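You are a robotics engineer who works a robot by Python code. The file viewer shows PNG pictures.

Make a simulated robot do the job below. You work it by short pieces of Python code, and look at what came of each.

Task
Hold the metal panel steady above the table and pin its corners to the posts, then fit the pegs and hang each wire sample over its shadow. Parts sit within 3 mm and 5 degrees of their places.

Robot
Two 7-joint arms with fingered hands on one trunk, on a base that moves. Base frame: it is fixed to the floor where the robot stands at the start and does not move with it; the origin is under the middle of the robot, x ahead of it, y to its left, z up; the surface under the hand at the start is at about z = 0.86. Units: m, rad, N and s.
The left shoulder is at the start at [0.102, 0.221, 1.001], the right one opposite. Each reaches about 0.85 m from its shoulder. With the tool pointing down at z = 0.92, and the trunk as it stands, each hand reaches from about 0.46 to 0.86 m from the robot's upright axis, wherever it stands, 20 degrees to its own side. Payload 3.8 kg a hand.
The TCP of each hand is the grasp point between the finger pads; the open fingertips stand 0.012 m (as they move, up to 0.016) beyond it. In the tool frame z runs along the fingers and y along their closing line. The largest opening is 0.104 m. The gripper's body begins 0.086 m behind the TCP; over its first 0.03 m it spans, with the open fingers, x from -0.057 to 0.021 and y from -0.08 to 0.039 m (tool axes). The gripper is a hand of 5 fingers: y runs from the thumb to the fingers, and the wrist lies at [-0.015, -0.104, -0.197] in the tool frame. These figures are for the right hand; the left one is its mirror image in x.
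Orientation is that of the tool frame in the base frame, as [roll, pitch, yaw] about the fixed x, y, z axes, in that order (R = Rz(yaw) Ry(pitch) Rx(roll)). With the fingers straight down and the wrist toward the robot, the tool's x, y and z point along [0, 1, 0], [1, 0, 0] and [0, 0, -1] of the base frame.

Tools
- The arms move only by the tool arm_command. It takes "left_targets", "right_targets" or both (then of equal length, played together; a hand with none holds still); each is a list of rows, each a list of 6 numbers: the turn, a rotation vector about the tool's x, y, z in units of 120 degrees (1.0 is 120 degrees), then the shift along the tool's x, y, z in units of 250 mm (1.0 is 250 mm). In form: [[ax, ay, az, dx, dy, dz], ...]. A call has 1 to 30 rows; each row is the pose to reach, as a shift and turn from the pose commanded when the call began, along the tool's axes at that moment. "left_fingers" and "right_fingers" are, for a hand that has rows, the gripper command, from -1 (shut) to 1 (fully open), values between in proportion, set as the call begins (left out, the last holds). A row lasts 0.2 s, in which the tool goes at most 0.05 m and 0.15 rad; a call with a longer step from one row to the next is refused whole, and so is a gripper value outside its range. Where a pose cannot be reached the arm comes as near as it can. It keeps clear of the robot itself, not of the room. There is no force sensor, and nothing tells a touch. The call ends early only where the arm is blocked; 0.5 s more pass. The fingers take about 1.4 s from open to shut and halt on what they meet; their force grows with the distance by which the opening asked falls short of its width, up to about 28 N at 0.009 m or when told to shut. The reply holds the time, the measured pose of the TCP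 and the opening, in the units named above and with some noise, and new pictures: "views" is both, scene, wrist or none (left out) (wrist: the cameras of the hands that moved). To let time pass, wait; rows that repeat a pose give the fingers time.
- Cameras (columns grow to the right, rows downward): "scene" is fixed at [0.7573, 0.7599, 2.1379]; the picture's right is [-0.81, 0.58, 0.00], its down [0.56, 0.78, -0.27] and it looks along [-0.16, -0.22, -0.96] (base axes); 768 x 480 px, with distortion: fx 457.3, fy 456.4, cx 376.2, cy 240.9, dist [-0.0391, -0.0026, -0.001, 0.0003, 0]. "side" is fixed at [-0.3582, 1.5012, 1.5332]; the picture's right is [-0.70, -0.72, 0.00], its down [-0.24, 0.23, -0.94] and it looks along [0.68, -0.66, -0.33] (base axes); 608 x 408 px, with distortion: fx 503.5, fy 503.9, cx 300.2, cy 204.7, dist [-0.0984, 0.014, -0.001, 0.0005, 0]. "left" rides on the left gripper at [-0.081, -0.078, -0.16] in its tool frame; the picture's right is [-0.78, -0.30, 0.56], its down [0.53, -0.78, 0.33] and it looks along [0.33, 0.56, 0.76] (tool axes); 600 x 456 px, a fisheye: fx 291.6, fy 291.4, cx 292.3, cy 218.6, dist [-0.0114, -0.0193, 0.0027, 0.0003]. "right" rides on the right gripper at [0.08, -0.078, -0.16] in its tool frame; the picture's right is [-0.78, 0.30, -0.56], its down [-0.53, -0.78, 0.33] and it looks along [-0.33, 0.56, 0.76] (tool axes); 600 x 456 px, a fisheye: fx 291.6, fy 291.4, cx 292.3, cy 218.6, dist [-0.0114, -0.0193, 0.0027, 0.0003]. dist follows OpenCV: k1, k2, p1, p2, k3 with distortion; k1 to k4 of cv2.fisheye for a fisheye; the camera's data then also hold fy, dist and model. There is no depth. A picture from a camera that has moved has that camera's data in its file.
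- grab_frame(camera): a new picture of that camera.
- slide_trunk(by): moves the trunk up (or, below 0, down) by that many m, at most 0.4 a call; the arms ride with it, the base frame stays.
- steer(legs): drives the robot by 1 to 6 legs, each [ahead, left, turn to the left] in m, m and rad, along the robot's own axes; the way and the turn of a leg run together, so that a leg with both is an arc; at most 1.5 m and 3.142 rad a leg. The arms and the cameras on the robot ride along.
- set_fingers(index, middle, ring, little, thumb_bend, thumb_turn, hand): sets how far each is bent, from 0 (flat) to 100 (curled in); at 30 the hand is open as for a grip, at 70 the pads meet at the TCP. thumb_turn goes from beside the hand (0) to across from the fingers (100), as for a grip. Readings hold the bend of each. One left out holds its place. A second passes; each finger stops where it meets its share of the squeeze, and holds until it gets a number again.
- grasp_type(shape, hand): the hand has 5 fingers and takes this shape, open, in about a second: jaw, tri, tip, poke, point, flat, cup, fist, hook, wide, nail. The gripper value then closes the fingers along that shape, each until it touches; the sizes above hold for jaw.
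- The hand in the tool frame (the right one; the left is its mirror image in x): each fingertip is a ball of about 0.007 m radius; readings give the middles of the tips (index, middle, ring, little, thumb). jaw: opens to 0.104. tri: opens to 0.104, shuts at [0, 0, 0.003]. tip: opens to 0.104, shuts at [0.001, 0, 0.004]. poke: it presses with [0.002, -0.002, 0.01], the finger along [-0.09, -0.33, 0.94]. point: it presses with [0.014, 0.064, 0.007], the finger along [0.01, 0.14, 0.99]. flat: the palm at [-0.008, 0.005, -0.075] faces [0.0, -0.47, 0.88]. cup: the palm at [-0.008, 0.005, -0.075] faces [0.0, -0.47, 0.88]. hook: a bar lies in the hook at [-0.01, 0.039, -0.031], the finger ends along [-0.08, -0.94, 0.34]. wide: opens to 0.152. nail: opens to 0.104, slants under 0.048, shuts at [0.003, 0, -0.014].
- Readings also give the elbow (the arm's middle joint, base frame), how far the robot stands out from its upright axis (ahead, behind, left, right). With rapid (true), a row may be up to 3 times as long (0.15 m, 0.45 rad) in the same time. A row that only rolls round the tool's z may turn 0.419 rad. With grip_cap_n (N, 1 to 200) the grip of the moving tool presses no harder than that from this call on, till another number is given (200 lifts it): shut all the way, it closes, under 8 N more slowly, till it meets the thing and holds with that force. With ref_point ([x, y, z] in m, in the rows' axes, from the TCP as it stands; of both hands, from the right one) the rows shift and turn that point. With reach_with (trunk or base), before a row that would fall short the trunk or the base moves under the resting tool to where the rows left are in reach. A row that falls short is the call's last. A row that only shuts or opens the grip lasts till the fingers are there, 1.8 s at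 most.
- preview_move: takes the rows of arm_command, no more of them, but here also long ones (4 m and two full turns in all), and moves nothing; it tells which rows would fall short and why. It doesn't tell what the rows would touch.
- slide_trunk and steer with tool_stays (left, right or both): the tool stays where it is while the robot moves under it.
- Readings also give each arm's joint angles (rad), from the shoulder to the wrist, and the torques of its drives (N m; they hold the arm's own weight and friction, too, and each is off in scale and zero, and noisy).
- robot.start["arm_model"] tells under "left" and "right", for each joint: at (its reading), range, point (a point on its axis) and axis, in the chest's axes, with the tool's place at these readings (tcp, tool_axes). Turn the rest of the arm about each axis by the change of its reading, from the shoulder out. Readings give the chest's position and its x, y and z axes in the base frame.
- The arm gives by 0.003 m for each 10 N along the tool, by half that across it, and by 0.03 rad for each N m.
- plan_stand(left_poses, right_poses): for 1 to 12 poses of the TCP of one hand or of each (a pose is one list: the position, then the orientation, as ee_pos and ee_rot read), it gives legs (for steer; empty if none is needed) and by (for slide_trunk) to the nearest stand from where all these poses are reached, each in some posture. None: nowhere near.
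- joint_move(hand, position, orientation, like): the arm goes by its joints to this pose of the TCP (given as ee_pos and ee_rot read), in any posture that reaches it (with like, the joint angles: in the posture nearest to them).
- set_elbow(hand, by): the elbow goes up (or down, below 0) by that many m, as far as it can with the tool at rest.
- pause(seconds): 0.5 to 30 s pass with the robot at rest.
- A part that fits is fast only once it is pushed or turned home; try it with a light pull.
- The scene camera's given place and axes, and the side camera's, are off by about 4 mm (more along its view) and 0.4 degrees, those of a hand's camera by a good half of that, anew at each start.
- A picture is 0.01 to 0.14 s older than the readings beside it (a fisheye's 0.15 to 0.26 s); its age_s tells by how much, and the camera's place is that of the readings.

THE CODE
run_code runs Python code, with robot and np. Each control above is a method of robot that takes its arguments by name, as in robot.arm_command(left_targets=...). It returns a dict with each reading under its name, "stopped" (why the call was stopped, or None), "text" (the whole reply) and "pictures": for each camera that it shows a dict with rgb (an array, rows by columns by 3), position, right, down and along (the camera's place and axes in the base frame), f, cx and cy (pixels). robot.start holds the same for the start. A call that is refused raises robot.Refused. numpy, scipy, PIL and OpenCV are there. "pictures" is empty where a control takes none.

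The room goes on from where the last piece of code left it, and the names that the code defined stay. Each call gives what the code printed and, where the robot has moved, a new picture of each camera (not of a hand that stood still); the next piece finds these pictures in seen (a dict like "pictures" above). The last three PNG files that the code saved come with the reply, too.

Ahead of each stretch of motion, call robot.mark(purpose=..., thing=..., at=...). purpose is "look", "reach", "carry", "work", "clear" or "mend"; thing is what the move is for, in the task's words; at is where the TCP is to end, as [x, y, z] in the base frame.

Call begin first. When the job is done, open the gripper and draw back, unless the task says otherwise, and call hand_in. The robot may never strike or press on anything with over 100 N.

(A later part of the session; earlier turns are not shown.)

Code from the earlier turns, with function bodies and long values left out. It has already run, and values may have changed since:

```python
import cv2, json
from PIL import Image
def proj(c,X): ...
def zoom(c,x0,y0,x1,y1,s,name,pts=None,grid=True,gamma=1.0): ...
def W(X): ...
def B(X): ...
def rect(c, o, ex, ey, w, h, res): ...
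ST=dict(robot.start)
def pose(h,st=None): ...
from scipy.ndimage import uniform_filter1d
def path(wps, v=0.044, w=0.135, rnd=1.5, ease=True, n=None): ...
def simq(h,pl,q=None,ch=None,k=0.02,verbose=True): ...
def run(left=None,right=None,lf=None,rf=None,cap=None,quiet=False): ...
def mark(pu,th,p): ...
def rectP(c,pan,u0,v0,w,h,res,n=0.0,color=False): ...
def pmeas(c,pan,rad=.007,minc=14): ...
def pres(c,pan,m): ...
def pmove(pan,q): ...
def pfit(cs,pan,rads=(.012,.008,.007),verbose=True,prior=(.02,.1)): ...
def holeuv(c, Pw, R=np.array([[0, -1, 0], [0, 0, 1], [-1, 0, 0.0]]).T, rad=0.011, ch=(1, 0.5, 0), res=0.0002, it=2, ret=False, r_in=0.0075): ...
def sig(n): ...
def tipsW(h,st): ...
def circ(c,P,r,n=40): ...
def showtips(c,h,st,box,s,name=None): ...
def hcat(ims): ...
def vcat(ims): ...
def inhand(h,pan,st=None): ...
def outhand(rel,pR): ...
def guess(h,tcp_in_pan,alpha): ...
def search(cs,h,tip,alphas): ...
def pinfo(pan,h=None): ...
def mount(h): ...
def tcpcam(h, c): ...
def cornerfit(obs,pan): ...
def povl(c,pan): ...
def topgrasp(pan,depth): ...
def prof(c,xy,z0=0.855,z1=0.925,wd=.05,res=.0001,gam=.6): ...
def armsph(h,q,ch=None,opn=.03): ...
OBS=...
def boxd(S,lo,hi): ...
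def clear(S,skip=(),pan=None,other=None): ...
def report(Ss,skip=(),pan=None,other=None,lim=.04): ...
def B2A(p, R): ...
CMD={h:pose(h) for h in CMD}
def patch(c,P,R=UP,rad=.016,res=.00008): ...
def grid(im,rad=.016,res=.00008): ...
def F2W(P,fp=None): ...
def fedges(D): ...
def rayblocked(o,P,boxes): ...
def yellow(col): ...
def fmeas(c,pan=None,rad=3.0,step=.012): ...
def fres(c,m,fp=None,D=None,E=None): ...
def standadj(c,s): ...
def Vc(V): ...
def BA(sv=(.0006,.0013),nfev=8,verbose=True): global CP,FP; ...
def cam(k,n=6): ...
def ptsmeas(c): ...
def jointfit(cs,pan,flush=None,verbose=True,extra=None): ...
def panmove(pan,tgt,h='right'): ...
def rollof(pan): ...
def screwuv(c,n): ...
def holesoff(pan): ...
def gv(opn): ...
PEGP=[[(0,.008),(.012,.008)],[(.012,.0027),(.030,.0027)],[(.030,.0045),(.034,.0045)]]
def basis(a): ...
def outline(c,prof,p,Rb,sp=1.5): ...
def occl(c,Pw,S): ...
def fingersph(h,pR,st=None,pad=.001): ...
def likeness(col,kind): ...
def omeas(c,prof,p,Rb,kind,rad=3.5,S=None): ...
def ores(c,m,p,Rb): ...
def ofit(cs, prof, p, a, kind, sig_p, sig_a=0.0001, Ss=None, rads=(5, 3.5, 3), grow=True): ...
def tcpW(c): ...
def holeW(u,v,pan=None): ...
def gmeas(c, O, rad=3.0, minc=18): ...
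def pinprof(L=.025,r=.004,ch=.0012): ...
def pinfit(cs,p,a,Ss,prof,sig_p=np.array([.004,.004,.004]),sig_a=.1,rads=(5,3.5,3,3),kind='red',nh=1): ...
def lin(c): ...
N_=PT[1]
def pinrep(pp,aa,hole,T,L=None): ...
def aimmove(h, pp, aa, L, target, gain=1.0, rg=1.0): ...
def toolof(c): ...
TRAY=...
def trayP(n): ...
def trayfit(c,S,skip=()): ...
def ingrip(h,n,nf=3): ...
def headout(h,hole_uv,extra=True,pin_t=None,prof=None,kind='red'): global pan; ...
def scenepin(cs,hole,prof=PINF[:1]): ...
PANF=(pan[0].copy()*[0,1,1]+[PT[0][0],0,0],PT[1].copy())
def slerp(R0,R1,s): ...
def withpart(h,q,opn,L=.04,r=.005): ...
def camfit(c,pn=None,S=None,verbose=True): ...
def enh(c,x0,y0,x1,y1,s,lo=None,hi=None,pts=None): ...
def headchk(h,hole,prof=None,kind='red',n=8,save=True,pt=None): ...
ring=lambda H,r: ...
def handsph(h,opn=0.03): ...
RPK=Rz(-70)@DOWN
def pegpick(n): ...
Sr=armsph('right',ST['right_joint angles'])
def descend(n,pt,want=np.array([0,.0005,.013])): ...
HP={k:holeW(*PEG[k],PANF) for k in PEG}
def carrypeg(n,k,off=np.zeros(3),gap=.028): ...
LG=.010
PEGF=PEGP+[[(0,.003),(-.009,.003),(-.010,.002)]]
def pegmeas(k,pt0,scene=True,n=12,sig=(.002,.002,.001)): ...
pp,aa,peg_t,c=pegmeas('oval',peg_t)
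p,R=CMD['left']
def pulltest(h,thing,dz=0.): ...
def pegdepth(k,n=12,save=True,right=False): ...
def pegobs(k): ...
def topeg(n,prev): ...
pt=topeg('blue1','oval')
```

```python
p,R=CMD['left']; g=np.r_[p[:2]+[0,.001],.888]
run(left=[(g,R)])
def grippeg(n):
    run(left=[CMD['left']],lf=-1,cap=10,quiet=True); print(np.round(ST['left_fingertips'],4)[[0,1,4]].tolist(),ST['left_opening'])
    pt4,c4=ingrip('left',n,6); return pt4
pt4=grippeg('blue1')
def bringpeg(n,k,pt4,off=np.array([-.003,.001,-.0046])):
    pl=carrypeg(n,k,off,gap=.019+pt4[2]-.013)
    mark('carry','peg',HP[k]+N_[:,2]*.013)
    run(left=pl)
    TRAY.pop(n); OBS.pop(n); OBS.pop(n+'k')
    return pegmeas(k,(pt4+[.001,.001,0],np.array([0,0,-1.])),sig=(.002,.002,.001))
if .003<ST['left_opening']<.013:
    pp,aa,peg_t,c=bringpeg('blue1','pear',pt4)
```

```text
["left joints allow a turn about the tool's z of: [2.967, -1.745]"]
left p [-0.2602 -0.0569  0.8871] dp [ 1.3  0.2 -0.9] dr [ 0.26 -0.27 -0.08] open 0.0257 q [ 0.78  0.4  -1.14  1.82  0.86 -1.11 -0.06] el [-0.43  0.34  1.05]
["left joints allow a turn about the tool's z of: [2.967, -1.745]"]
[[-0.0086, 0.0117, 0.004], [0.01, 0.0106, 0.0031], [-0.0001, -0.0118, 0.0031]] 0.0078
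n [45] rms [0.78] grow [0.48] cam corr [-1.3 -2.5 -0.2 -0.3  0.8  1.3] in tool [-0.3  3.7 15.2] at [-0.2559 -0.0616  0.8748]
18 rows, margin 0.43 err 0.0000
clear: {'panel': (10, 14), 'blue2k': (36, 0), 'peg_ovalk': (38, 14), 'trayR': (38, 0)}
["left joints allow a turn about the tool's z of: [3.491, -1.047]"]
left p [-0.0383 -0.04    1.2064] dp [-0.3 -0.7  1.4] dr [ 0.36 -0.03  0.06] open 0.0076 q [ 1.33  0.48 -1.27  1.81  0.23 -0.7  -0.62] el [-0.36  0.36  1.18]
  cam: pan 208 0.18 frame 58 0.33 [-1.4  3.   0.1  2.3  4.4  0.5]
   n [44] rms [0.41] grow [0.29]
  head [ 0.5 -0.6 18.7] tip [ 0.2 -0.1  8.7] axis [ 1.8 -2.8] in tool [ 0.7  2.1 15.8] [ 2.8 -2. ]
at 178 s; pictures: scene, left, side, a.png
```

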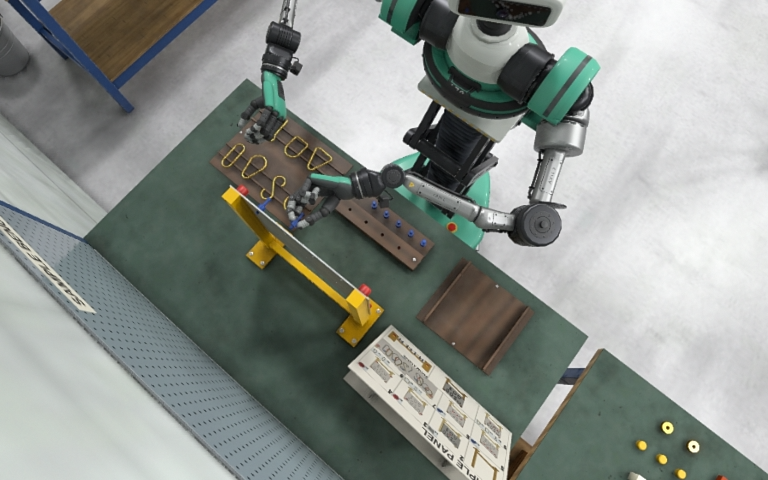

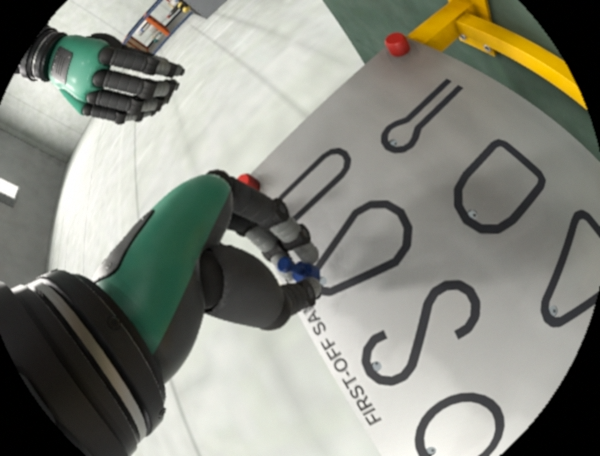

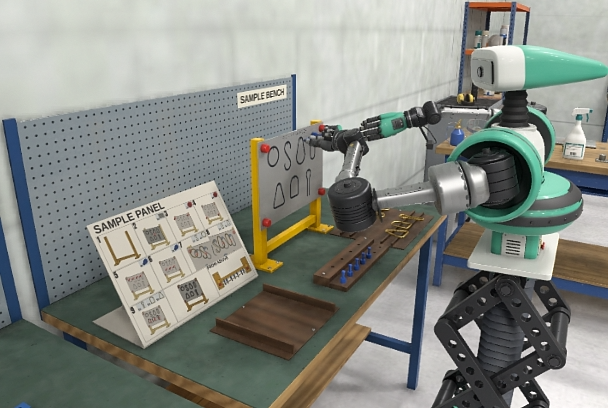

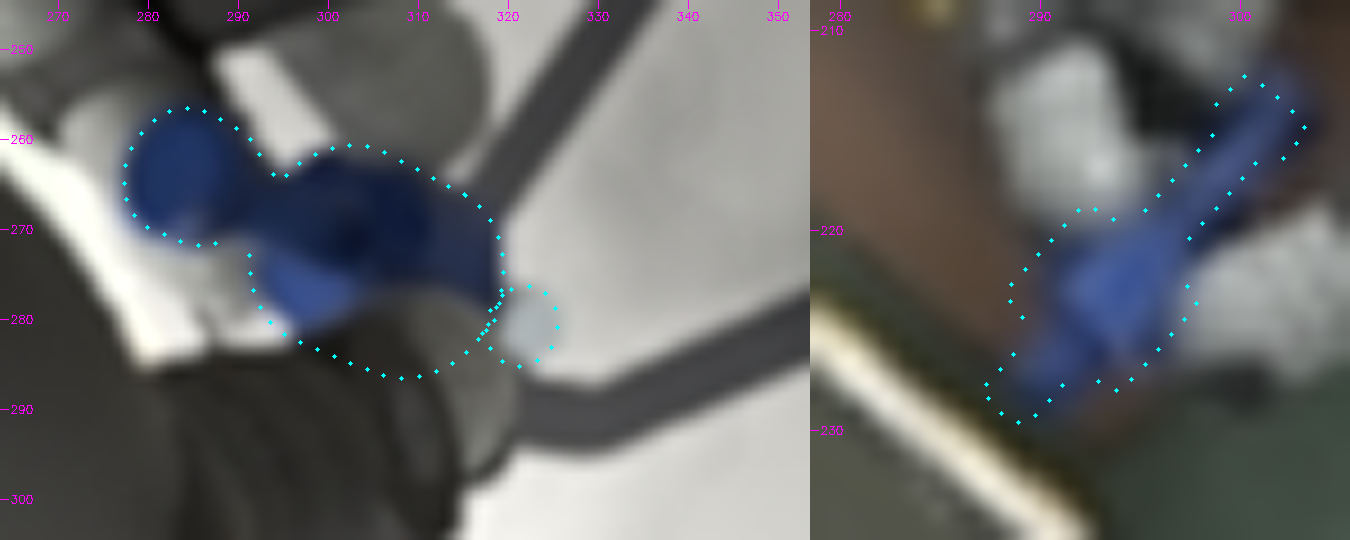

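```python
def lineup(k,pp,aa,peg_t,tg=(.0006,.0003,.0015),rg=.7):
    p1,R1=aimmove('left',pp,aa,LG,HP[k]+N_@np.array(tg),rg=rg)
    run(left=path([CMD['left'],(p1,R1)],v=.008,rnd=1))
    return pegmeas(k,peg_t,sig=(.002,.002,.0005))
pp,aa,peg_t,c=lineup('pear',pp,aa,peg_t)
```

```text
["left joints allow a turn about the tool's z of: [3.491, -1.047]"]
left p [-0.0322 -0.0391  1.2066] dp [-1.3  0.1  0.2] dr [ 0.06 -0.15  0.28] open 0.0077 q [ 1.36  0.48 -1.28  1.78  0.32 -0.66 -0.65] el [-0.36  0.36  1.18]
  cam: pan 216 0.18 frame 56 0.32 [-1.   2.4 -0.1  0.2 -0.4 -1.2]
   n [44] rms [0.42] grow [0.29]
  head [ 1.1  0.5 12. ] tip [0.9 0.7 2. ] axis [ 0.9 -1. ] in tool [ 0.8  2.1 15.8] [ 2.7 -2.4]
at 179 s; pictures: scene, left, side, a.png
```

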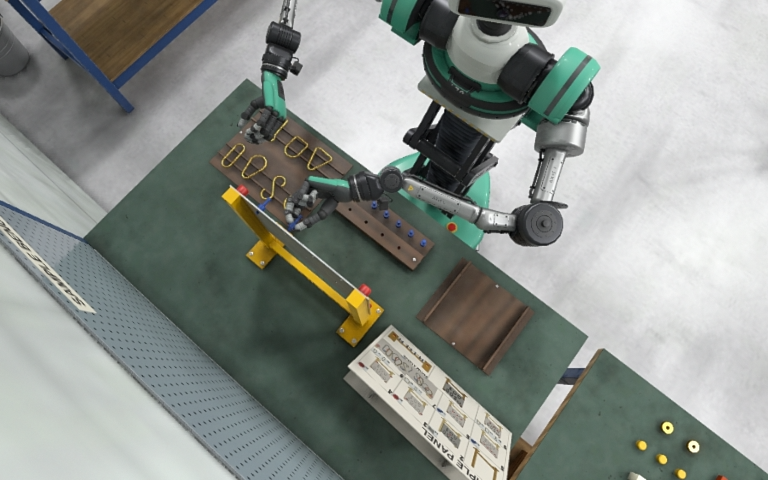

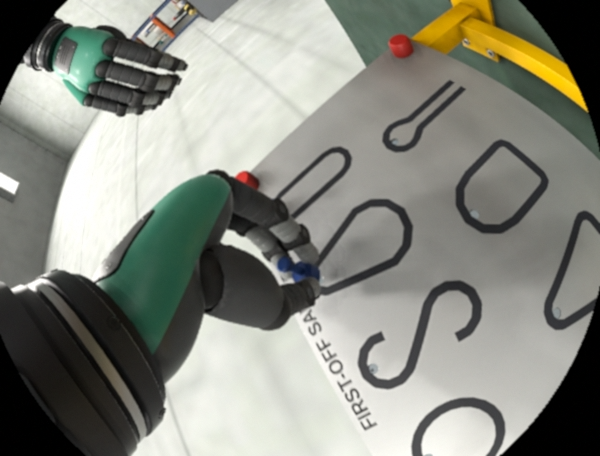

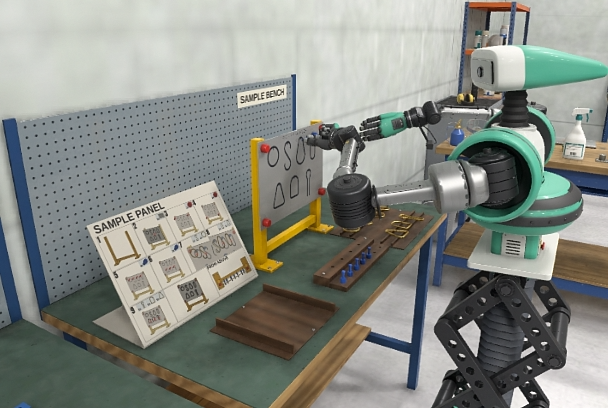

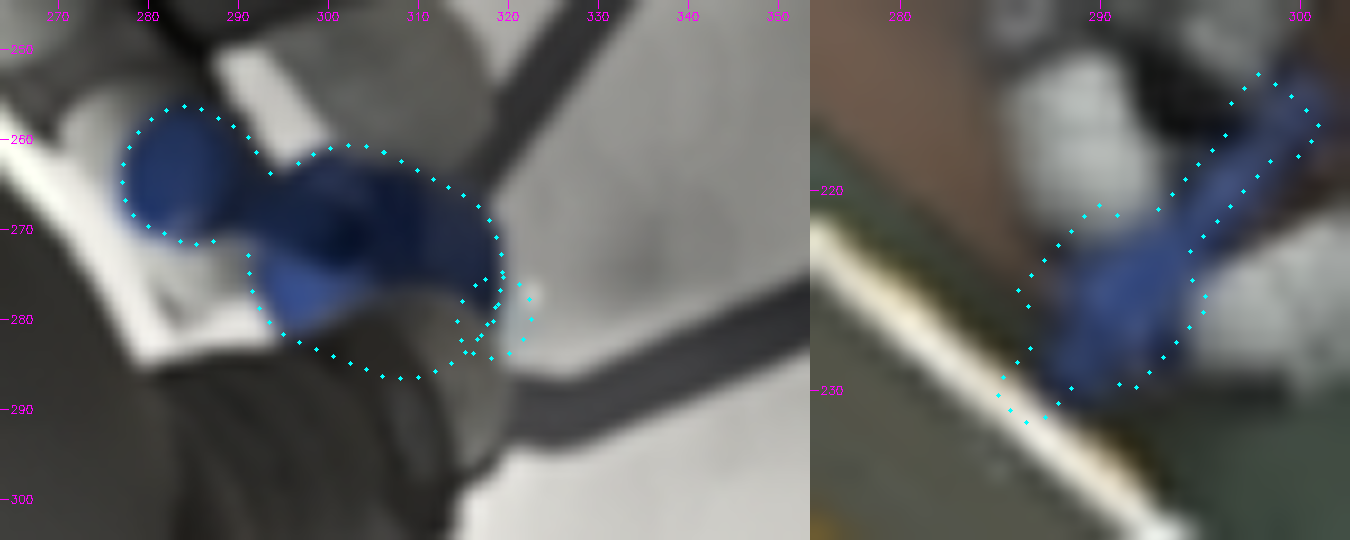

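```python
def insert(k,peg_t,du=0,dv=-.0007,d=.011):
    p,R=CMD['left']; p1=p+N_@[du,dv,0]
    run(left=[(p1+N_@[0,0,-d*s],R) for s in (.15,.4,.7,1)])
    return pegmeas(k,peg_t,sig=(.002,.002,.0005))
pp,aa,peg_t2,c=insert('pear',peg_t)
```

```text
["left joints allow a turn about the tool's z of: [3.491, -1.047]"]
left p [-0.0258 -0.0394  1.2074] dp [-5.8 -0.2  1.7] dr [-0.16 -0.2  -0.  ] open 0.0075 q [ 1.37  0.48 -1.28  1.74  0.34 -0.64 -0.67] el [-0.36  0.35  1.19]
  cam: pan 213 0.18 frame 58 0.28 [-1.2  2.1  0.6  1.5  2.  -0.9]
   n [47] rms [0.4] grow [-0.]
  head [ 0.3 -0.4  6. ] tip [ 0.  -1.5 -3.9] axis [1.7 5.8] in tool [-0.3  1.9 15.8] [-4.1 -2. ]
at 180 s; pictures: scene, left, side, a.png
```

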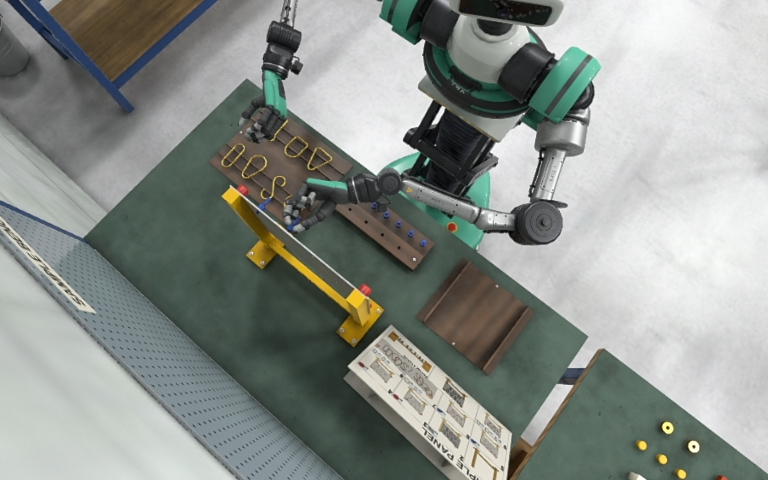

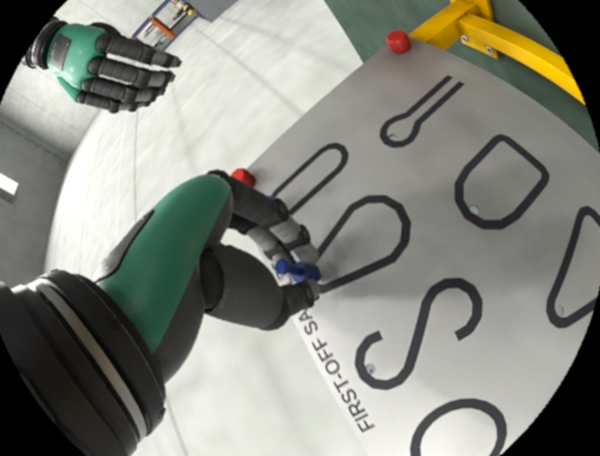

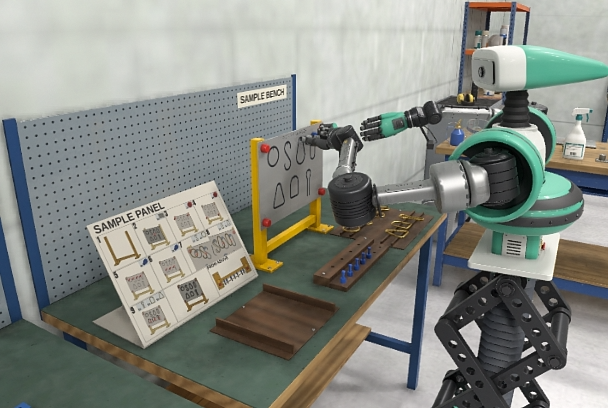

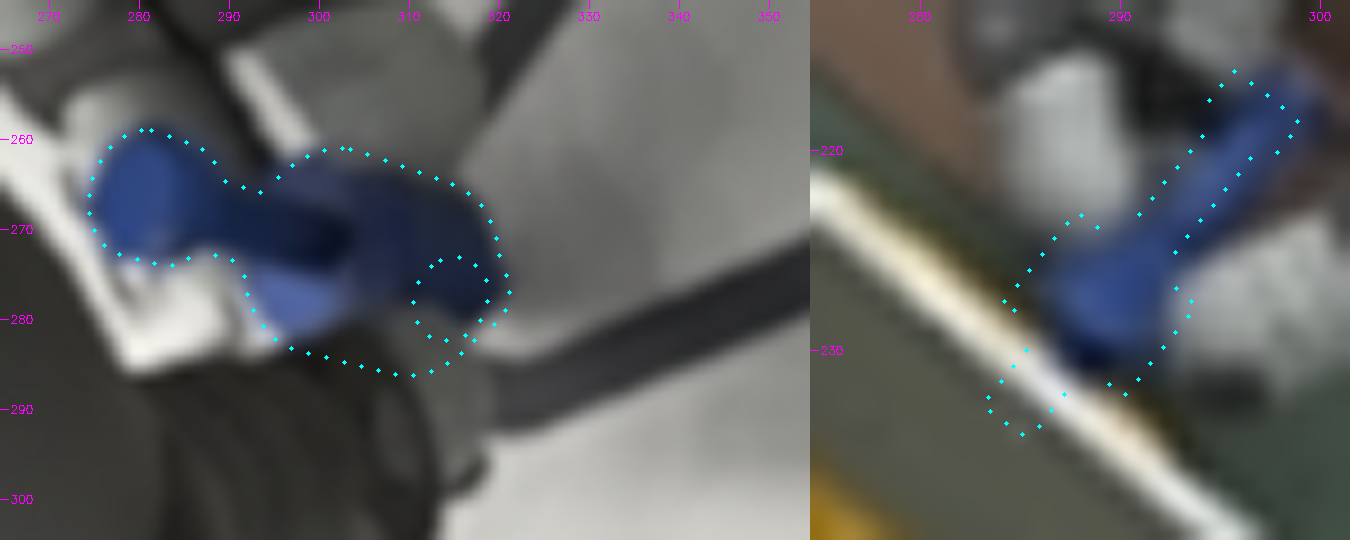

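```python
cs=cam('scene',40); cd=cam('side',30); c=camfit(cam('left',20)); T=toolof(c); S=fingersph('left',T); cr=camfit(cam('right',20))
ims=[]
for k in ('oval','pear'):
    H=HP[k]; im=rect(cs,H+[-.055,.02,0],[0,-1,0],[1,0,0],.04,.07,.0001)
    for x in range(-50,15,10): cv2.line(im,(0,(x+55)*10),(25,(x+55)*10),(255,255,0),1); cv2.putText(im,str(-x),(28,(x+55)*10+4),0,.45,(255,255,0),1)
    cv2.line(im,(200,0),(200,700),(0,255,255),1); ims.append(im)
H=HP['pear']; u,v=proj(cr,B([H+N_[:,2]*.012]))[0]
ims.append(zoom(cr,u-25,v-25,u+25,v+25,14,None,np.r_[outline(cr,PEGF,pp,basis(aa),1.5)[:,3:5],proj(cr,B(ring(H,.0035)))],gamma=.7))
Image.fromarray(hcat(ims)).save('a.png')
for kk in ('S','D','cot','ring','tri'):
    H=HP[kk]; u,v=proj(c,B([H]))[0]; ims.append(zoom(c,u-9,v-9,u+9,v+9,16,None,proj(c,B(ring(H,.0033))),grid=False))
Image.fromarray(hcat(ims[3:])).save('b.png')
```

```text
cam: pan 213 0.18 frame 58 0.28 [-1.2  2.1  0.6  1.6  2.  -0.9]
  cam: pan 227 0.07 frame 164 0.51 [ 2.   0.5 -0.7  0.6  1.1  0.1]
at 180 s; pictures: a.png, b.png
```

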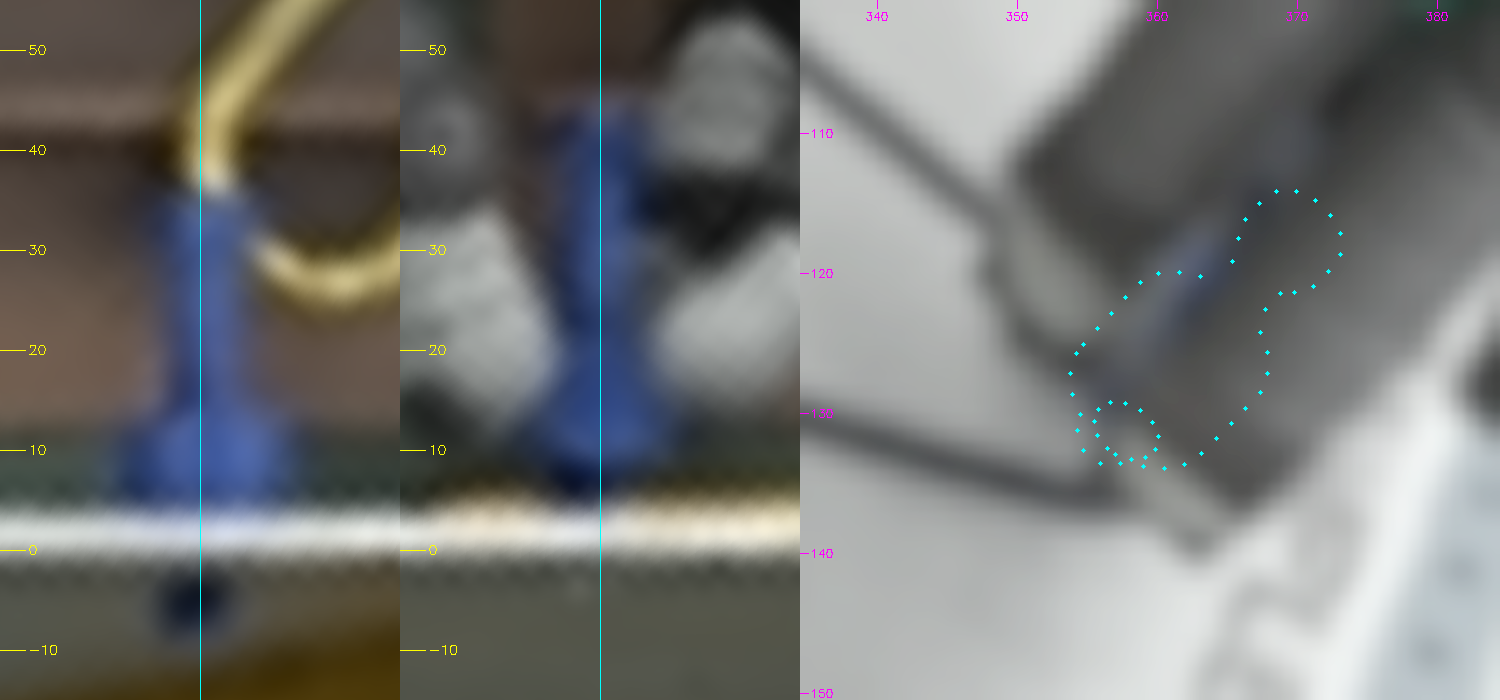

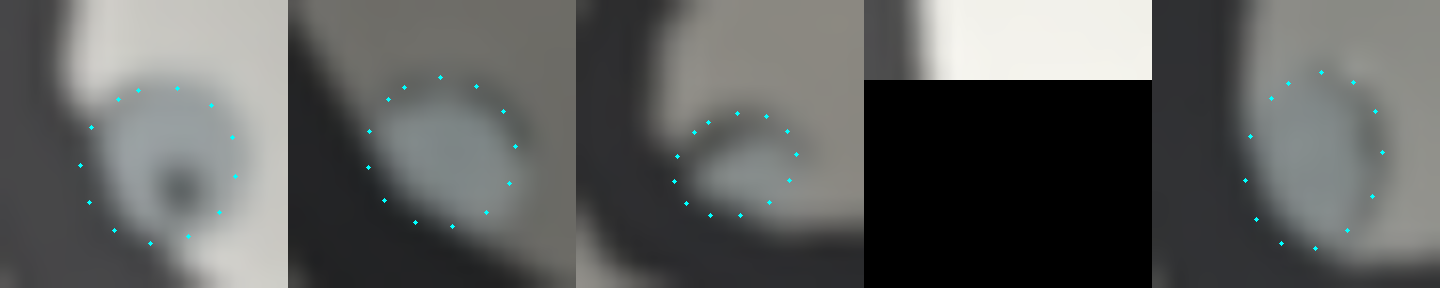

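```python
def sceneNU(cs,H,n0,plot=False):
    # knob end and stem middle of a peg, in the level plane through H
    res=.0002; im=rectP(cs,(H,np.array([N_[:,0],N_[:,2],-N_[:,1]]).T),-.012,n0+.046,.024,.036,res,color=True)
    bl=np.clip(im[...,2]-.5*(im[...,0]+im[...,1]),0,None); ns=n0+.046-np.arange(im.shape[0])*res; us=-.012+np.arange(im.shape[1])*res
    pr=np.clip(bl-np.percentile(bl,40),0,None)[:,np.abs(us)<.006].sum(1); pr=uniform_filter1d(pr,3)
    top=np.percentile(pr[(ns>n0+.024)&(ns<n0+.033)],70); i=int(np.argmax(pr>top/2)); ne=ns[i]
    sel=(ns<ne-.002)&(ns>ne-.016); w=np.clip(bl[sel]-.35*bl[sel].max(),0,None).sum(0); uc=(w*us).sum()/w.sum()
    return ne,uc
cs=cam('scene',40); REFNU=sceneNU(cs,HP['oval'],0); print('seated',np.round(np.array(REFNU)*1e3,1),'now',np.round(np.array(sceneNU(cs,HP['pear'],.008))*1e3,1))
LG=.0085; PEGF=PEGP+[[(0,.003),(-.0075,.003),(-.0085,.002)]]
def pegmeas(k,pt0,n=12,sig=(.002,.002,.003),scene=True):
    c=camfit(cam('left',n)); T=toolof(c); S=fingersph('left',T); cs=cam('scene',30); H=HP[k]
    pp,aa,ms,info=ofit([c],PEGP,T[0]+T[1]@pt0[0],T[1]@pt0[1],'blue',np.array([.002,.002,.0005]),.06,[S])
    o=W(c['position']); n_=N_[:,2]@(pp-H)
    if scene:
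        ne,uc=sceneNU(cs,H,n_); Cs=N_.T@(W(cs['position'])-H); kv=N_[:,1]@(pp+aa*.034-H)
        ns=ne-REFNU[0]+kv*Cs[2]/Cs[1]; d=np.clip(ns-n_,-.004,.004)
        s=1+d/(N_[:,2]@(pp-o)); pp=o+(pp-o)*s
        st=N_.T@(pp+aa*.025-H); print('  ',info,'| scene n %.1f (was %.1f), u %.1f vs %.1f'%(ns*1e3,n_*1e3,(uc-REFNU[1])*1e3,(st[0]-st[1]*Cs[0]/Cs[1])*1e3))
    pinrep(pp,aa,H,T,LG)
    u,v=proj(c,B([pp]))[0]
    e=enh(c,u-45,v-30,u+45,v+30,9,0,220,np.r_[outline(c,PEGF,pp,basis(aa),2)[:,3:5],proj(c,B(ring(H,.0035)))])
    u,v=proj(cs,B([pp]))[0]; b=zoom(cs,u-12,v-16,u+15,v+11,20,None,outline(cs,PEGF,pp,basis(aa),1)[:,3:5])
    Image.fromarray(hcat([e,b])).save('a.png')
    return pp,aa,(T[1].T@(pp-T[0]),T[1].T@aa),c
pp,aa,peg_t,c=pegmeas('pear',peg_t2)
p,R=CMD['left']; mark('mend','peg',p+N_@[0,0,.007])
run(left=[(p+N_@[0,0,.005],R),(p+N_@[.0003,.001,.0085],R)])
pp,aa,peg_t,c=pegmeas('pear',peg_t)
```

```text
seated [34.8  0.6] now [43.   0.4]
  cam: pan 213 0.18 frame 58 0.28 [-1.2  2.1  0.6  1.6  2.  -0.9]
   n [47] rms [0.4] grow [-0.] | scene n 8.0 (was 6.1), u -0.2 vs 0.6
  head [-0.6 -1.1  8. ] tip [-0.9 -2.  -0.5] axis [1.7 5.8] in tool [-1.2  1.2 13.9] [-4.1 -2. ]
["left joints allow a turn about the tool's z of: [3.491, -1.047]"]
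left p [-0.0268 -0.0404  1.2079] dp [ 1.7 -0.9  1.2] dr [ 0.01 -0.21  0.16] open 0.0076 q [ 1.37  0.48 -1.28  1.76  0.32 -0.66 -0.66] el [-0.36  0.36  1.18]
  cam: pan 212 0.18 frame 58 0.36 [-1.   2.2  0.5  2.1  6.8  0.4]
   n [51] rms [0.42] grow [0.12] | scene n 9.7 (was 9.0), u -0.1 vs -0.6
  head [-0.6 -1.9  9.7] tip [-0.8 -2.1  1.2] axis [1.2 1.2] in tool [-1.1  1.  13.3] [ 0.7 -2.2]
at 181 s; pictures: scene, side, a.png
```

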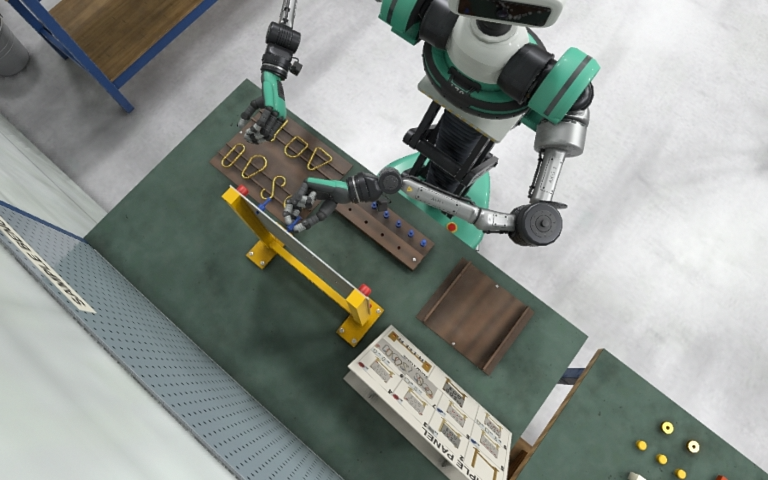

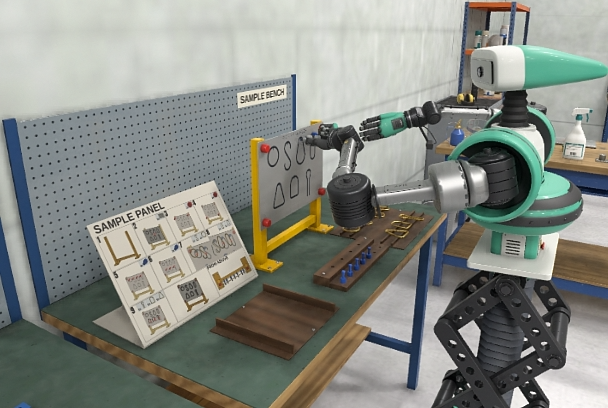

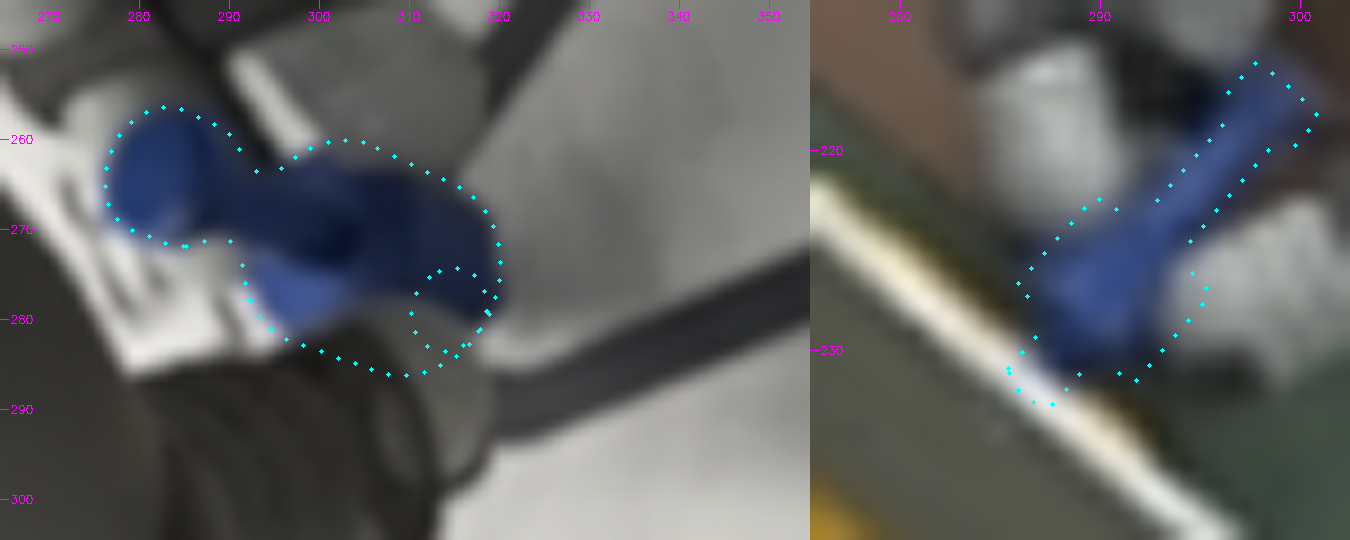

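```python
p,R=CMD['left']
run(left=[(p+N_@[.0009,.0022,0],R)])
pp,aa,peg_t,c=pegmeas('pear',peg_t)
```

```text
["left joints allow a turn about the tool's z of: [3.491, -1.047]"]
left p [-0.0274 -0.0404  1.2094] dp [ 1.  -0.   0.5] dr [ 0.01 -0.21  0.16] open 0.0082 q [ 1.37  0.48 -1.28  1.76  0.33 -0.66 -0.66] el [-0.36  0.36  1.19]
  cam: pan 214 0.18 frame 58 0.36 [-1.3  1.4  2.1  3.3  4.6 -0.7]
   n [47] rms [0.5] grow [0.03] | scene n 10.2 (was 11.1), u 0.9 vs 1.0
  head [ 0.2  1.5 10.2] tip [0.1 1.5 1.7] axis [ 0.8 -0.5] in tool [-0.2  1.2 14.2] [ 2.4 -2. ]
at 182 s; pictures: scene, side, a.png
```

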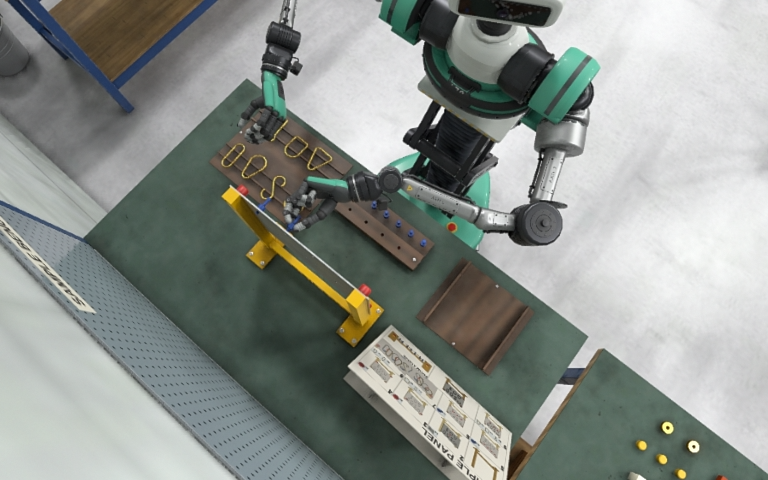

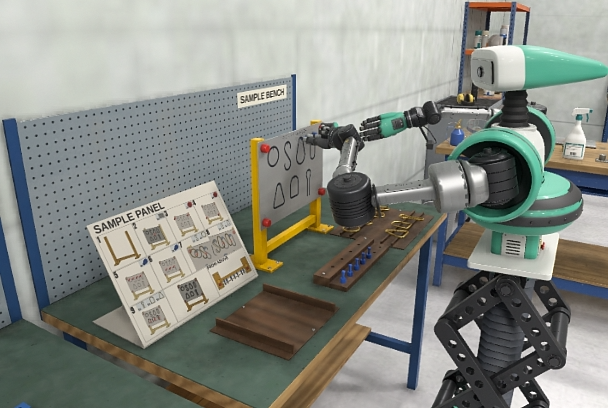

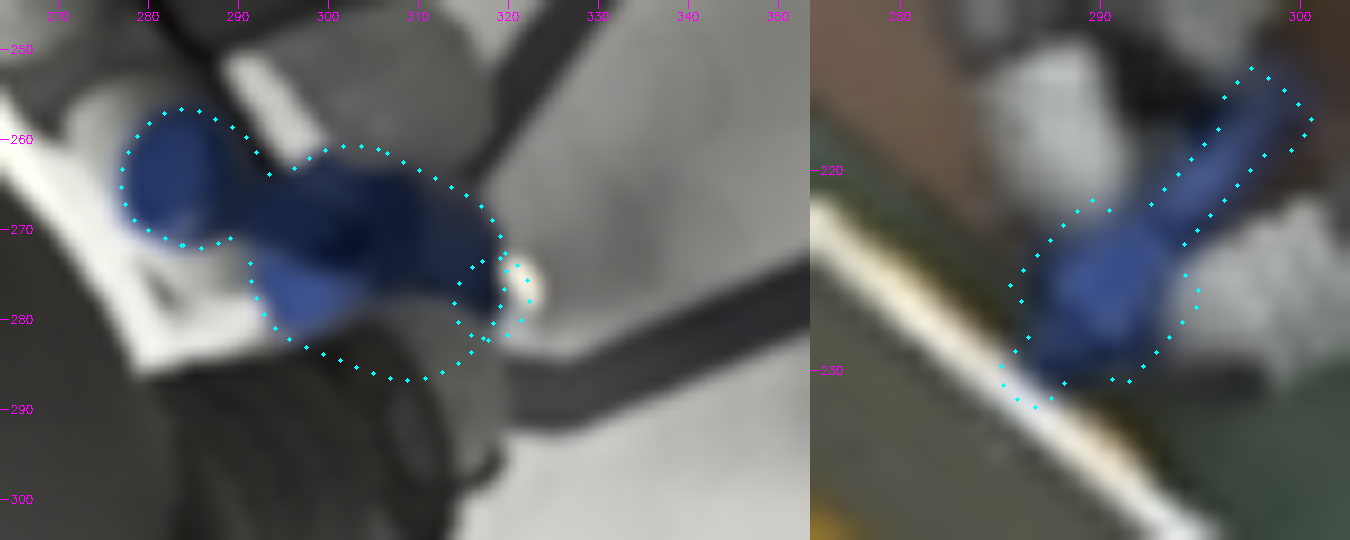

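```python
def insert(k,peg_t,du,dv,d):
    p,R=CMD['left']; p1=p+N_@[du,dv,0]
    run(left=[(p1+N_@[0,0,-d*s],R) for s in (.0,.25,.6,1)])
    return pegmeas(k,peg_t)
mark('carry','peg',HP['pear']+N_[:,2]*.013)
pp,aa,peg_t2,c=insert('pear',peg_t,0,-.0014,.008)
```

```text
["left joints allow a turn about the tool's z of: [3.491, -1.047]"]
left p [-0.0215 -0.0419  1.2086] dp [-1.1 -1.5  1.1] dr [-0.05 -0.2   0.17] open 0.0083 q [ 1.38  0.47 -1.28  1.73  0.34 -0.64 -0.67] el [-0.36  0.35  1.19]
  cam: pan 211 0.18 frame 56 0.26 [-2.7  2.9 -0.7  0.1  5.1  0.9]
   n [44] rms [0.48] grow [0.1] | scene n 5.0 (was 5.8), u 1.9 vs 2.5
  head [1.3 1.3 5. ] tip [ 1.   1.2 -3.5] axis [1.5 1. ] in tool [ 0.   1.7 15.1] [ 0.8 -2.5]
at 183 s; pictures: scene, left, side, a.png
```

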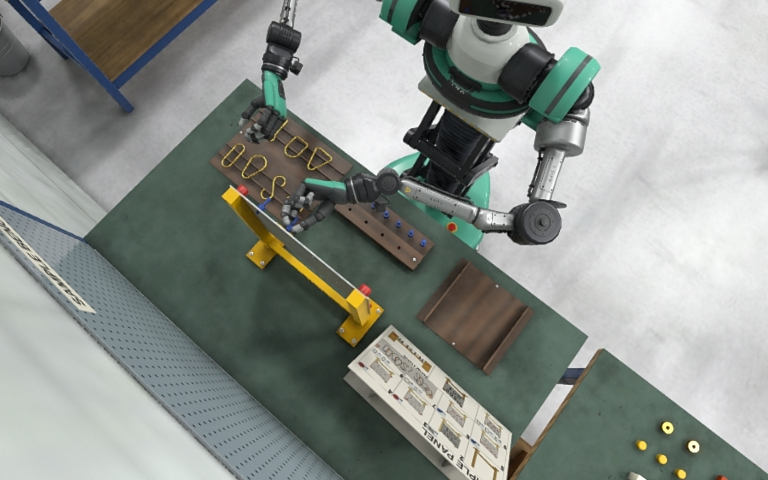

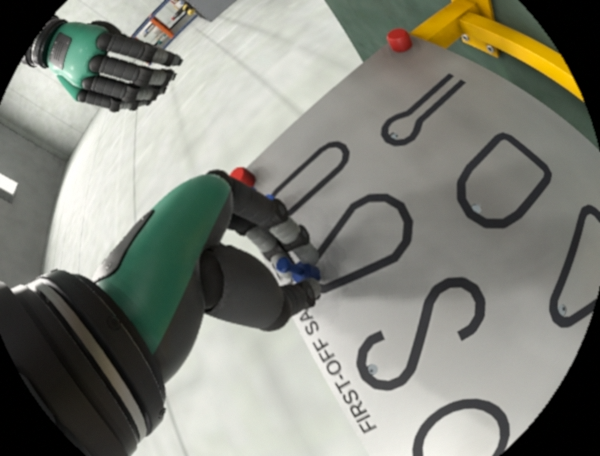

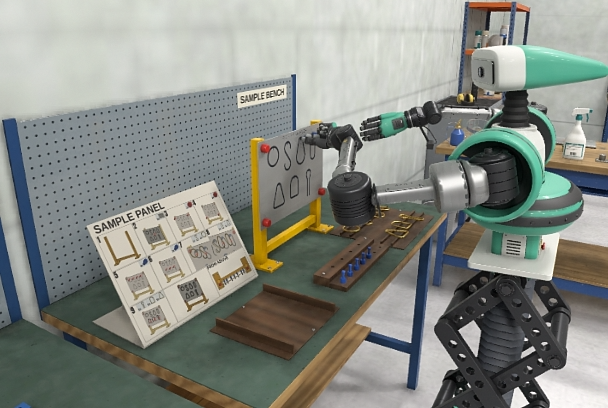

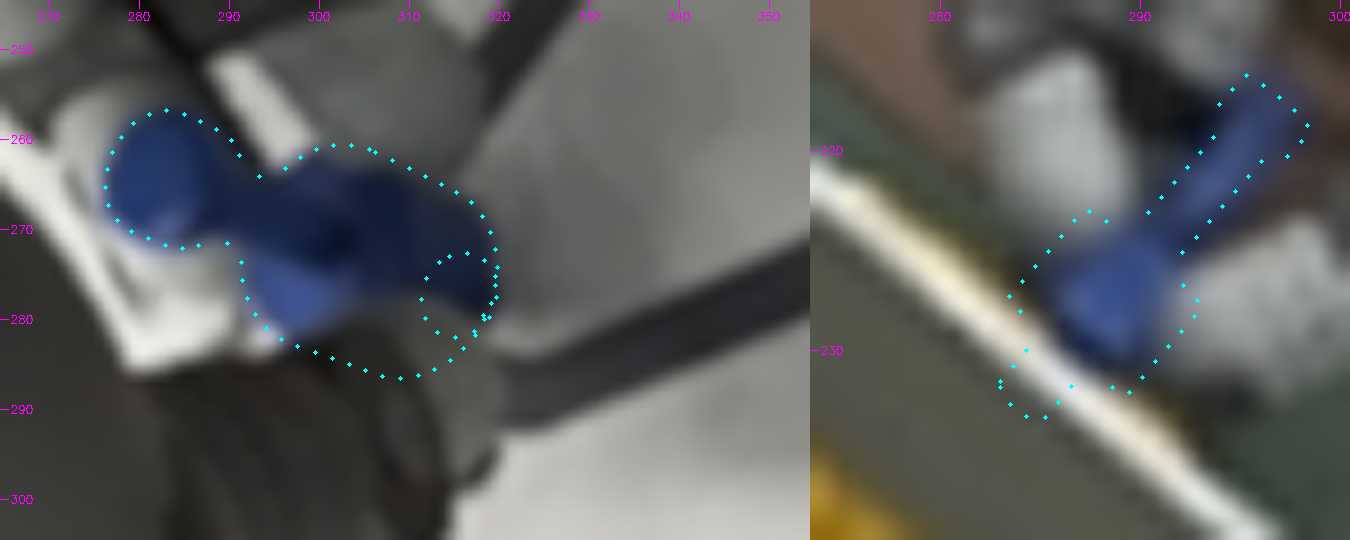

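```python
def presspeg(k,n_now,over=.0085):
    p,R=CMD['left']; defl=p[0]-pose('left')[0][0]; d=n_now+over-np.clip(defl,0,.004)
    mark('work','peg: press home',HP[k]+N_[:,2]*.012)
    run(left=[(p+N_@[0,-.0007*s,-d*s],R) for s in (.25,.55,.8,1)],lf=-1,cap=20)
    cs=cam('scene',30); ne,uc=sceneNU(cs,HP[k],0); print('  pressed: scene n %.1f'%((ne-REFNU[0])*1e3),np.round(ST['left_fingertips'],4)[[0,1,4]].tolist())
    return ne-REFNU[0]
n_=presspeg('pear',.0055)
if abs(n_)<.0015:
    pulltest('left','peg',.001); c=pegdepth('pear'); print('scene n',(sceneNU(cam('scene',30),HP['pear'],0)[0]-REFNU[0])*1e3)
```

```text
["left joints allow a turn about the tool's z of: [3.491, -1.047]"]
left p [-0.0177 -0.0411  1.2105] dp [-10.2  -0.7   3.7] dr [-0.21 -0.27 -0.18] open 0.0073 q [ 1.38  0.46 -1.29  1.7   0.36 -0.62 -0.68] el [-0.35  0.35  1.19]
  pressed: scene n 3.0 [[-0.0086, 0.0103, 0.0042], [0.0087, 0.009, 0.0026], [-0.0004, -0.0113, 0.0025]]
at 184 s; pictures: scene, left, side
```

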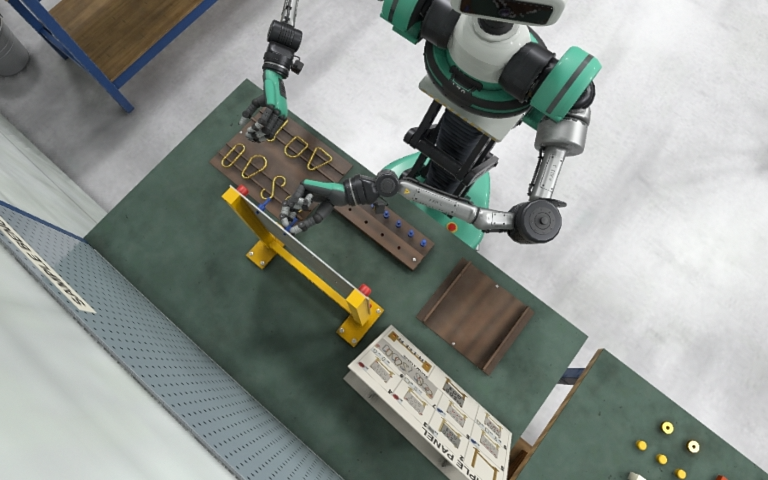

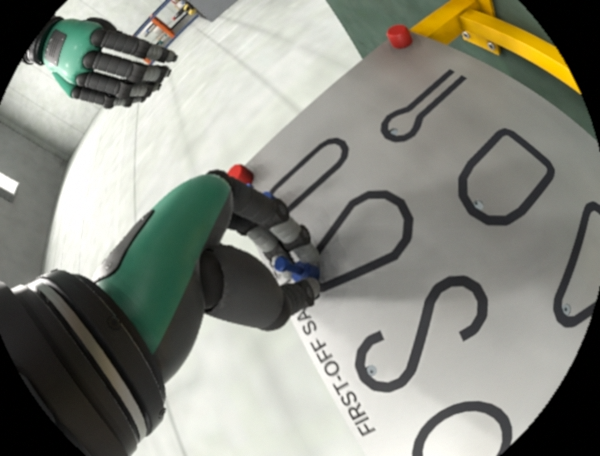

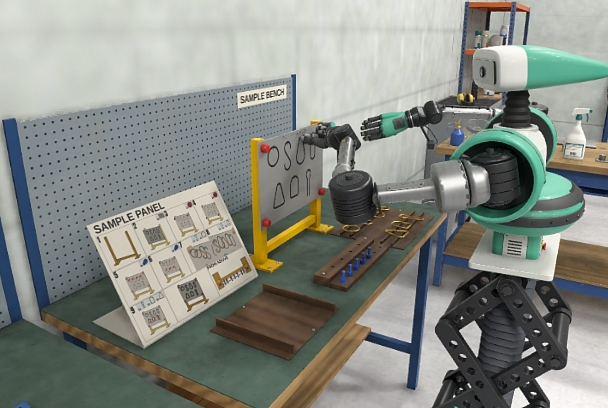

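```python
def scenecmp(ks,name='b.png'):
    cs=cam('scene',40); ims=[]
    for k in ks:
        H=HP[k]; im=rect(cs,H+[-.055,.02,0],[0,-1,0],[1,0,0],.04,.07,.0001)
        for x in range(-50,15,10): cv2.line(im,(0,(x+55)*10),(25,(x+55)*10),(255,255,0),1); cv2.putText(im,str(-x),(28,(x+55)*10+4),0,.45,(255,255,0),1)
        cv2.line(im,(200,0),(200,700),(0,255,255),1); ims.append(im)
    Image.fromarray(hcat(ims)).save(name)
scenecmp(['oval','pear'])
pp,aa,peg_t2,c=pegmeas('pear',peg_t)
print(ST['left_joint torques'])
```

```text
cam: pan 209 0.19 frame 50 0.34 [-2.2  1.1  0.8  0.2  2.9  0.5]
   n [41] rms [0.31] grow [0.13] | scene n 2.7 (was 0.7), u 2.9 vs 3.1
  head [1.  1.1 2.7] tip [ 0.5  0.6 -5.8] axis [3.  3.1] in tool [-1.4  0.9 12.2] [-1.6 -3.8]
[20.08, 1.53, 10.17, -4.88, -1.57, 0.33, -0.31]
at 184 s; pictures: b.png, a.png
```

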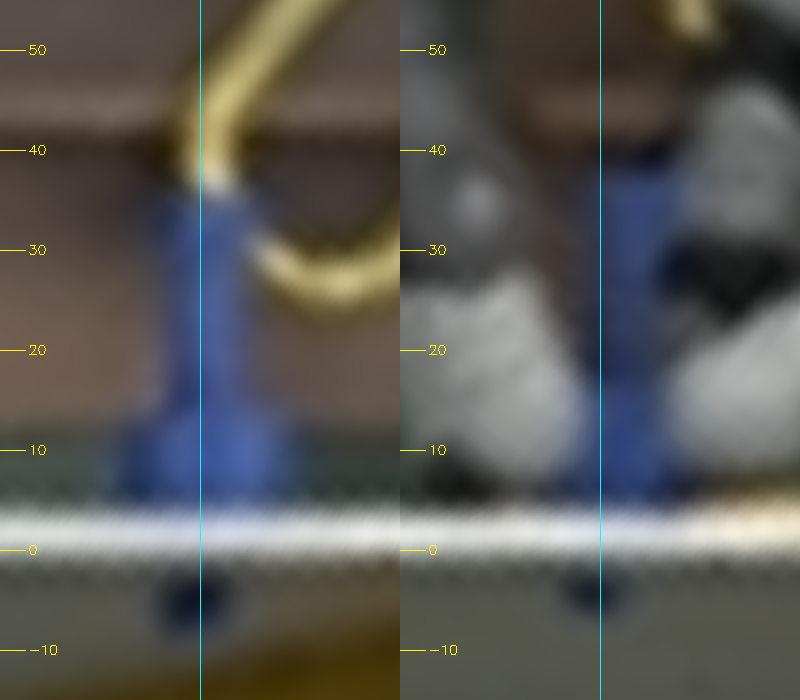

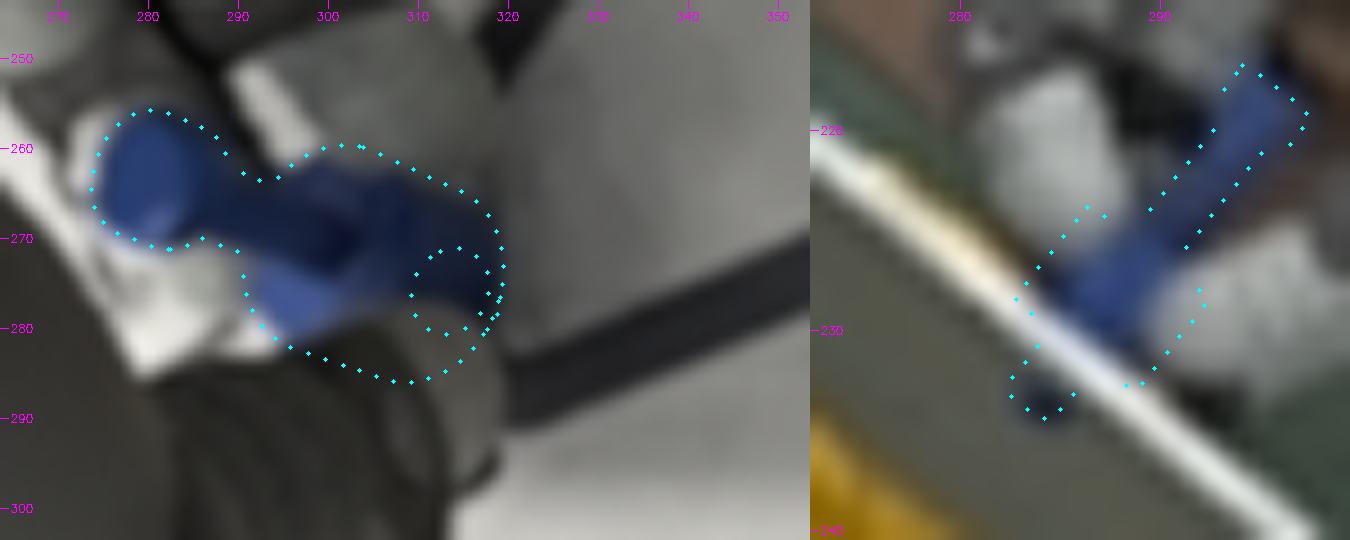

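```python
p,R=CMD['left']
run(left=[(p+N_@[-.001,-.002,-.0005],R),(p+N_@[-.0015,-.003,-.002],R)])
scenecmp(['oval','pear'])
pp,aa,peg_t2,c=pegmeas('pear',peg_t2)
```

```text
["left joints allow a turn about the tool's z of: [3.491, -1.047]"]
left p [-0.0146 -0.0412  1.2098] dp [-9.1 -2.2  6. ] dr [-0.22 -0.56 -0.09] open 0.0073 q [ 1.38  0.46 -1.29  1.69  0.35 -0.6  -0.68] el [-0.35  0.35  1.19]
  cam: pan 206 0.19 frame 48 0.39 [-2.   3.   0.   1.8  5.2 -1. ]
   n [47] rms [0.45] grow [0.14] | scene n 0.0 (was -1.0), u 2.0 vs 1.6
  head [0.5 0.2 0. ] tip [ 0.1  0.3 -8.5] axis [ 2.6 -0.4] in tool [-1.6  1.  11.4] [ 1.6 -4. ]
at 185 s; pictures: scene, left, side, b.png, a.png
```

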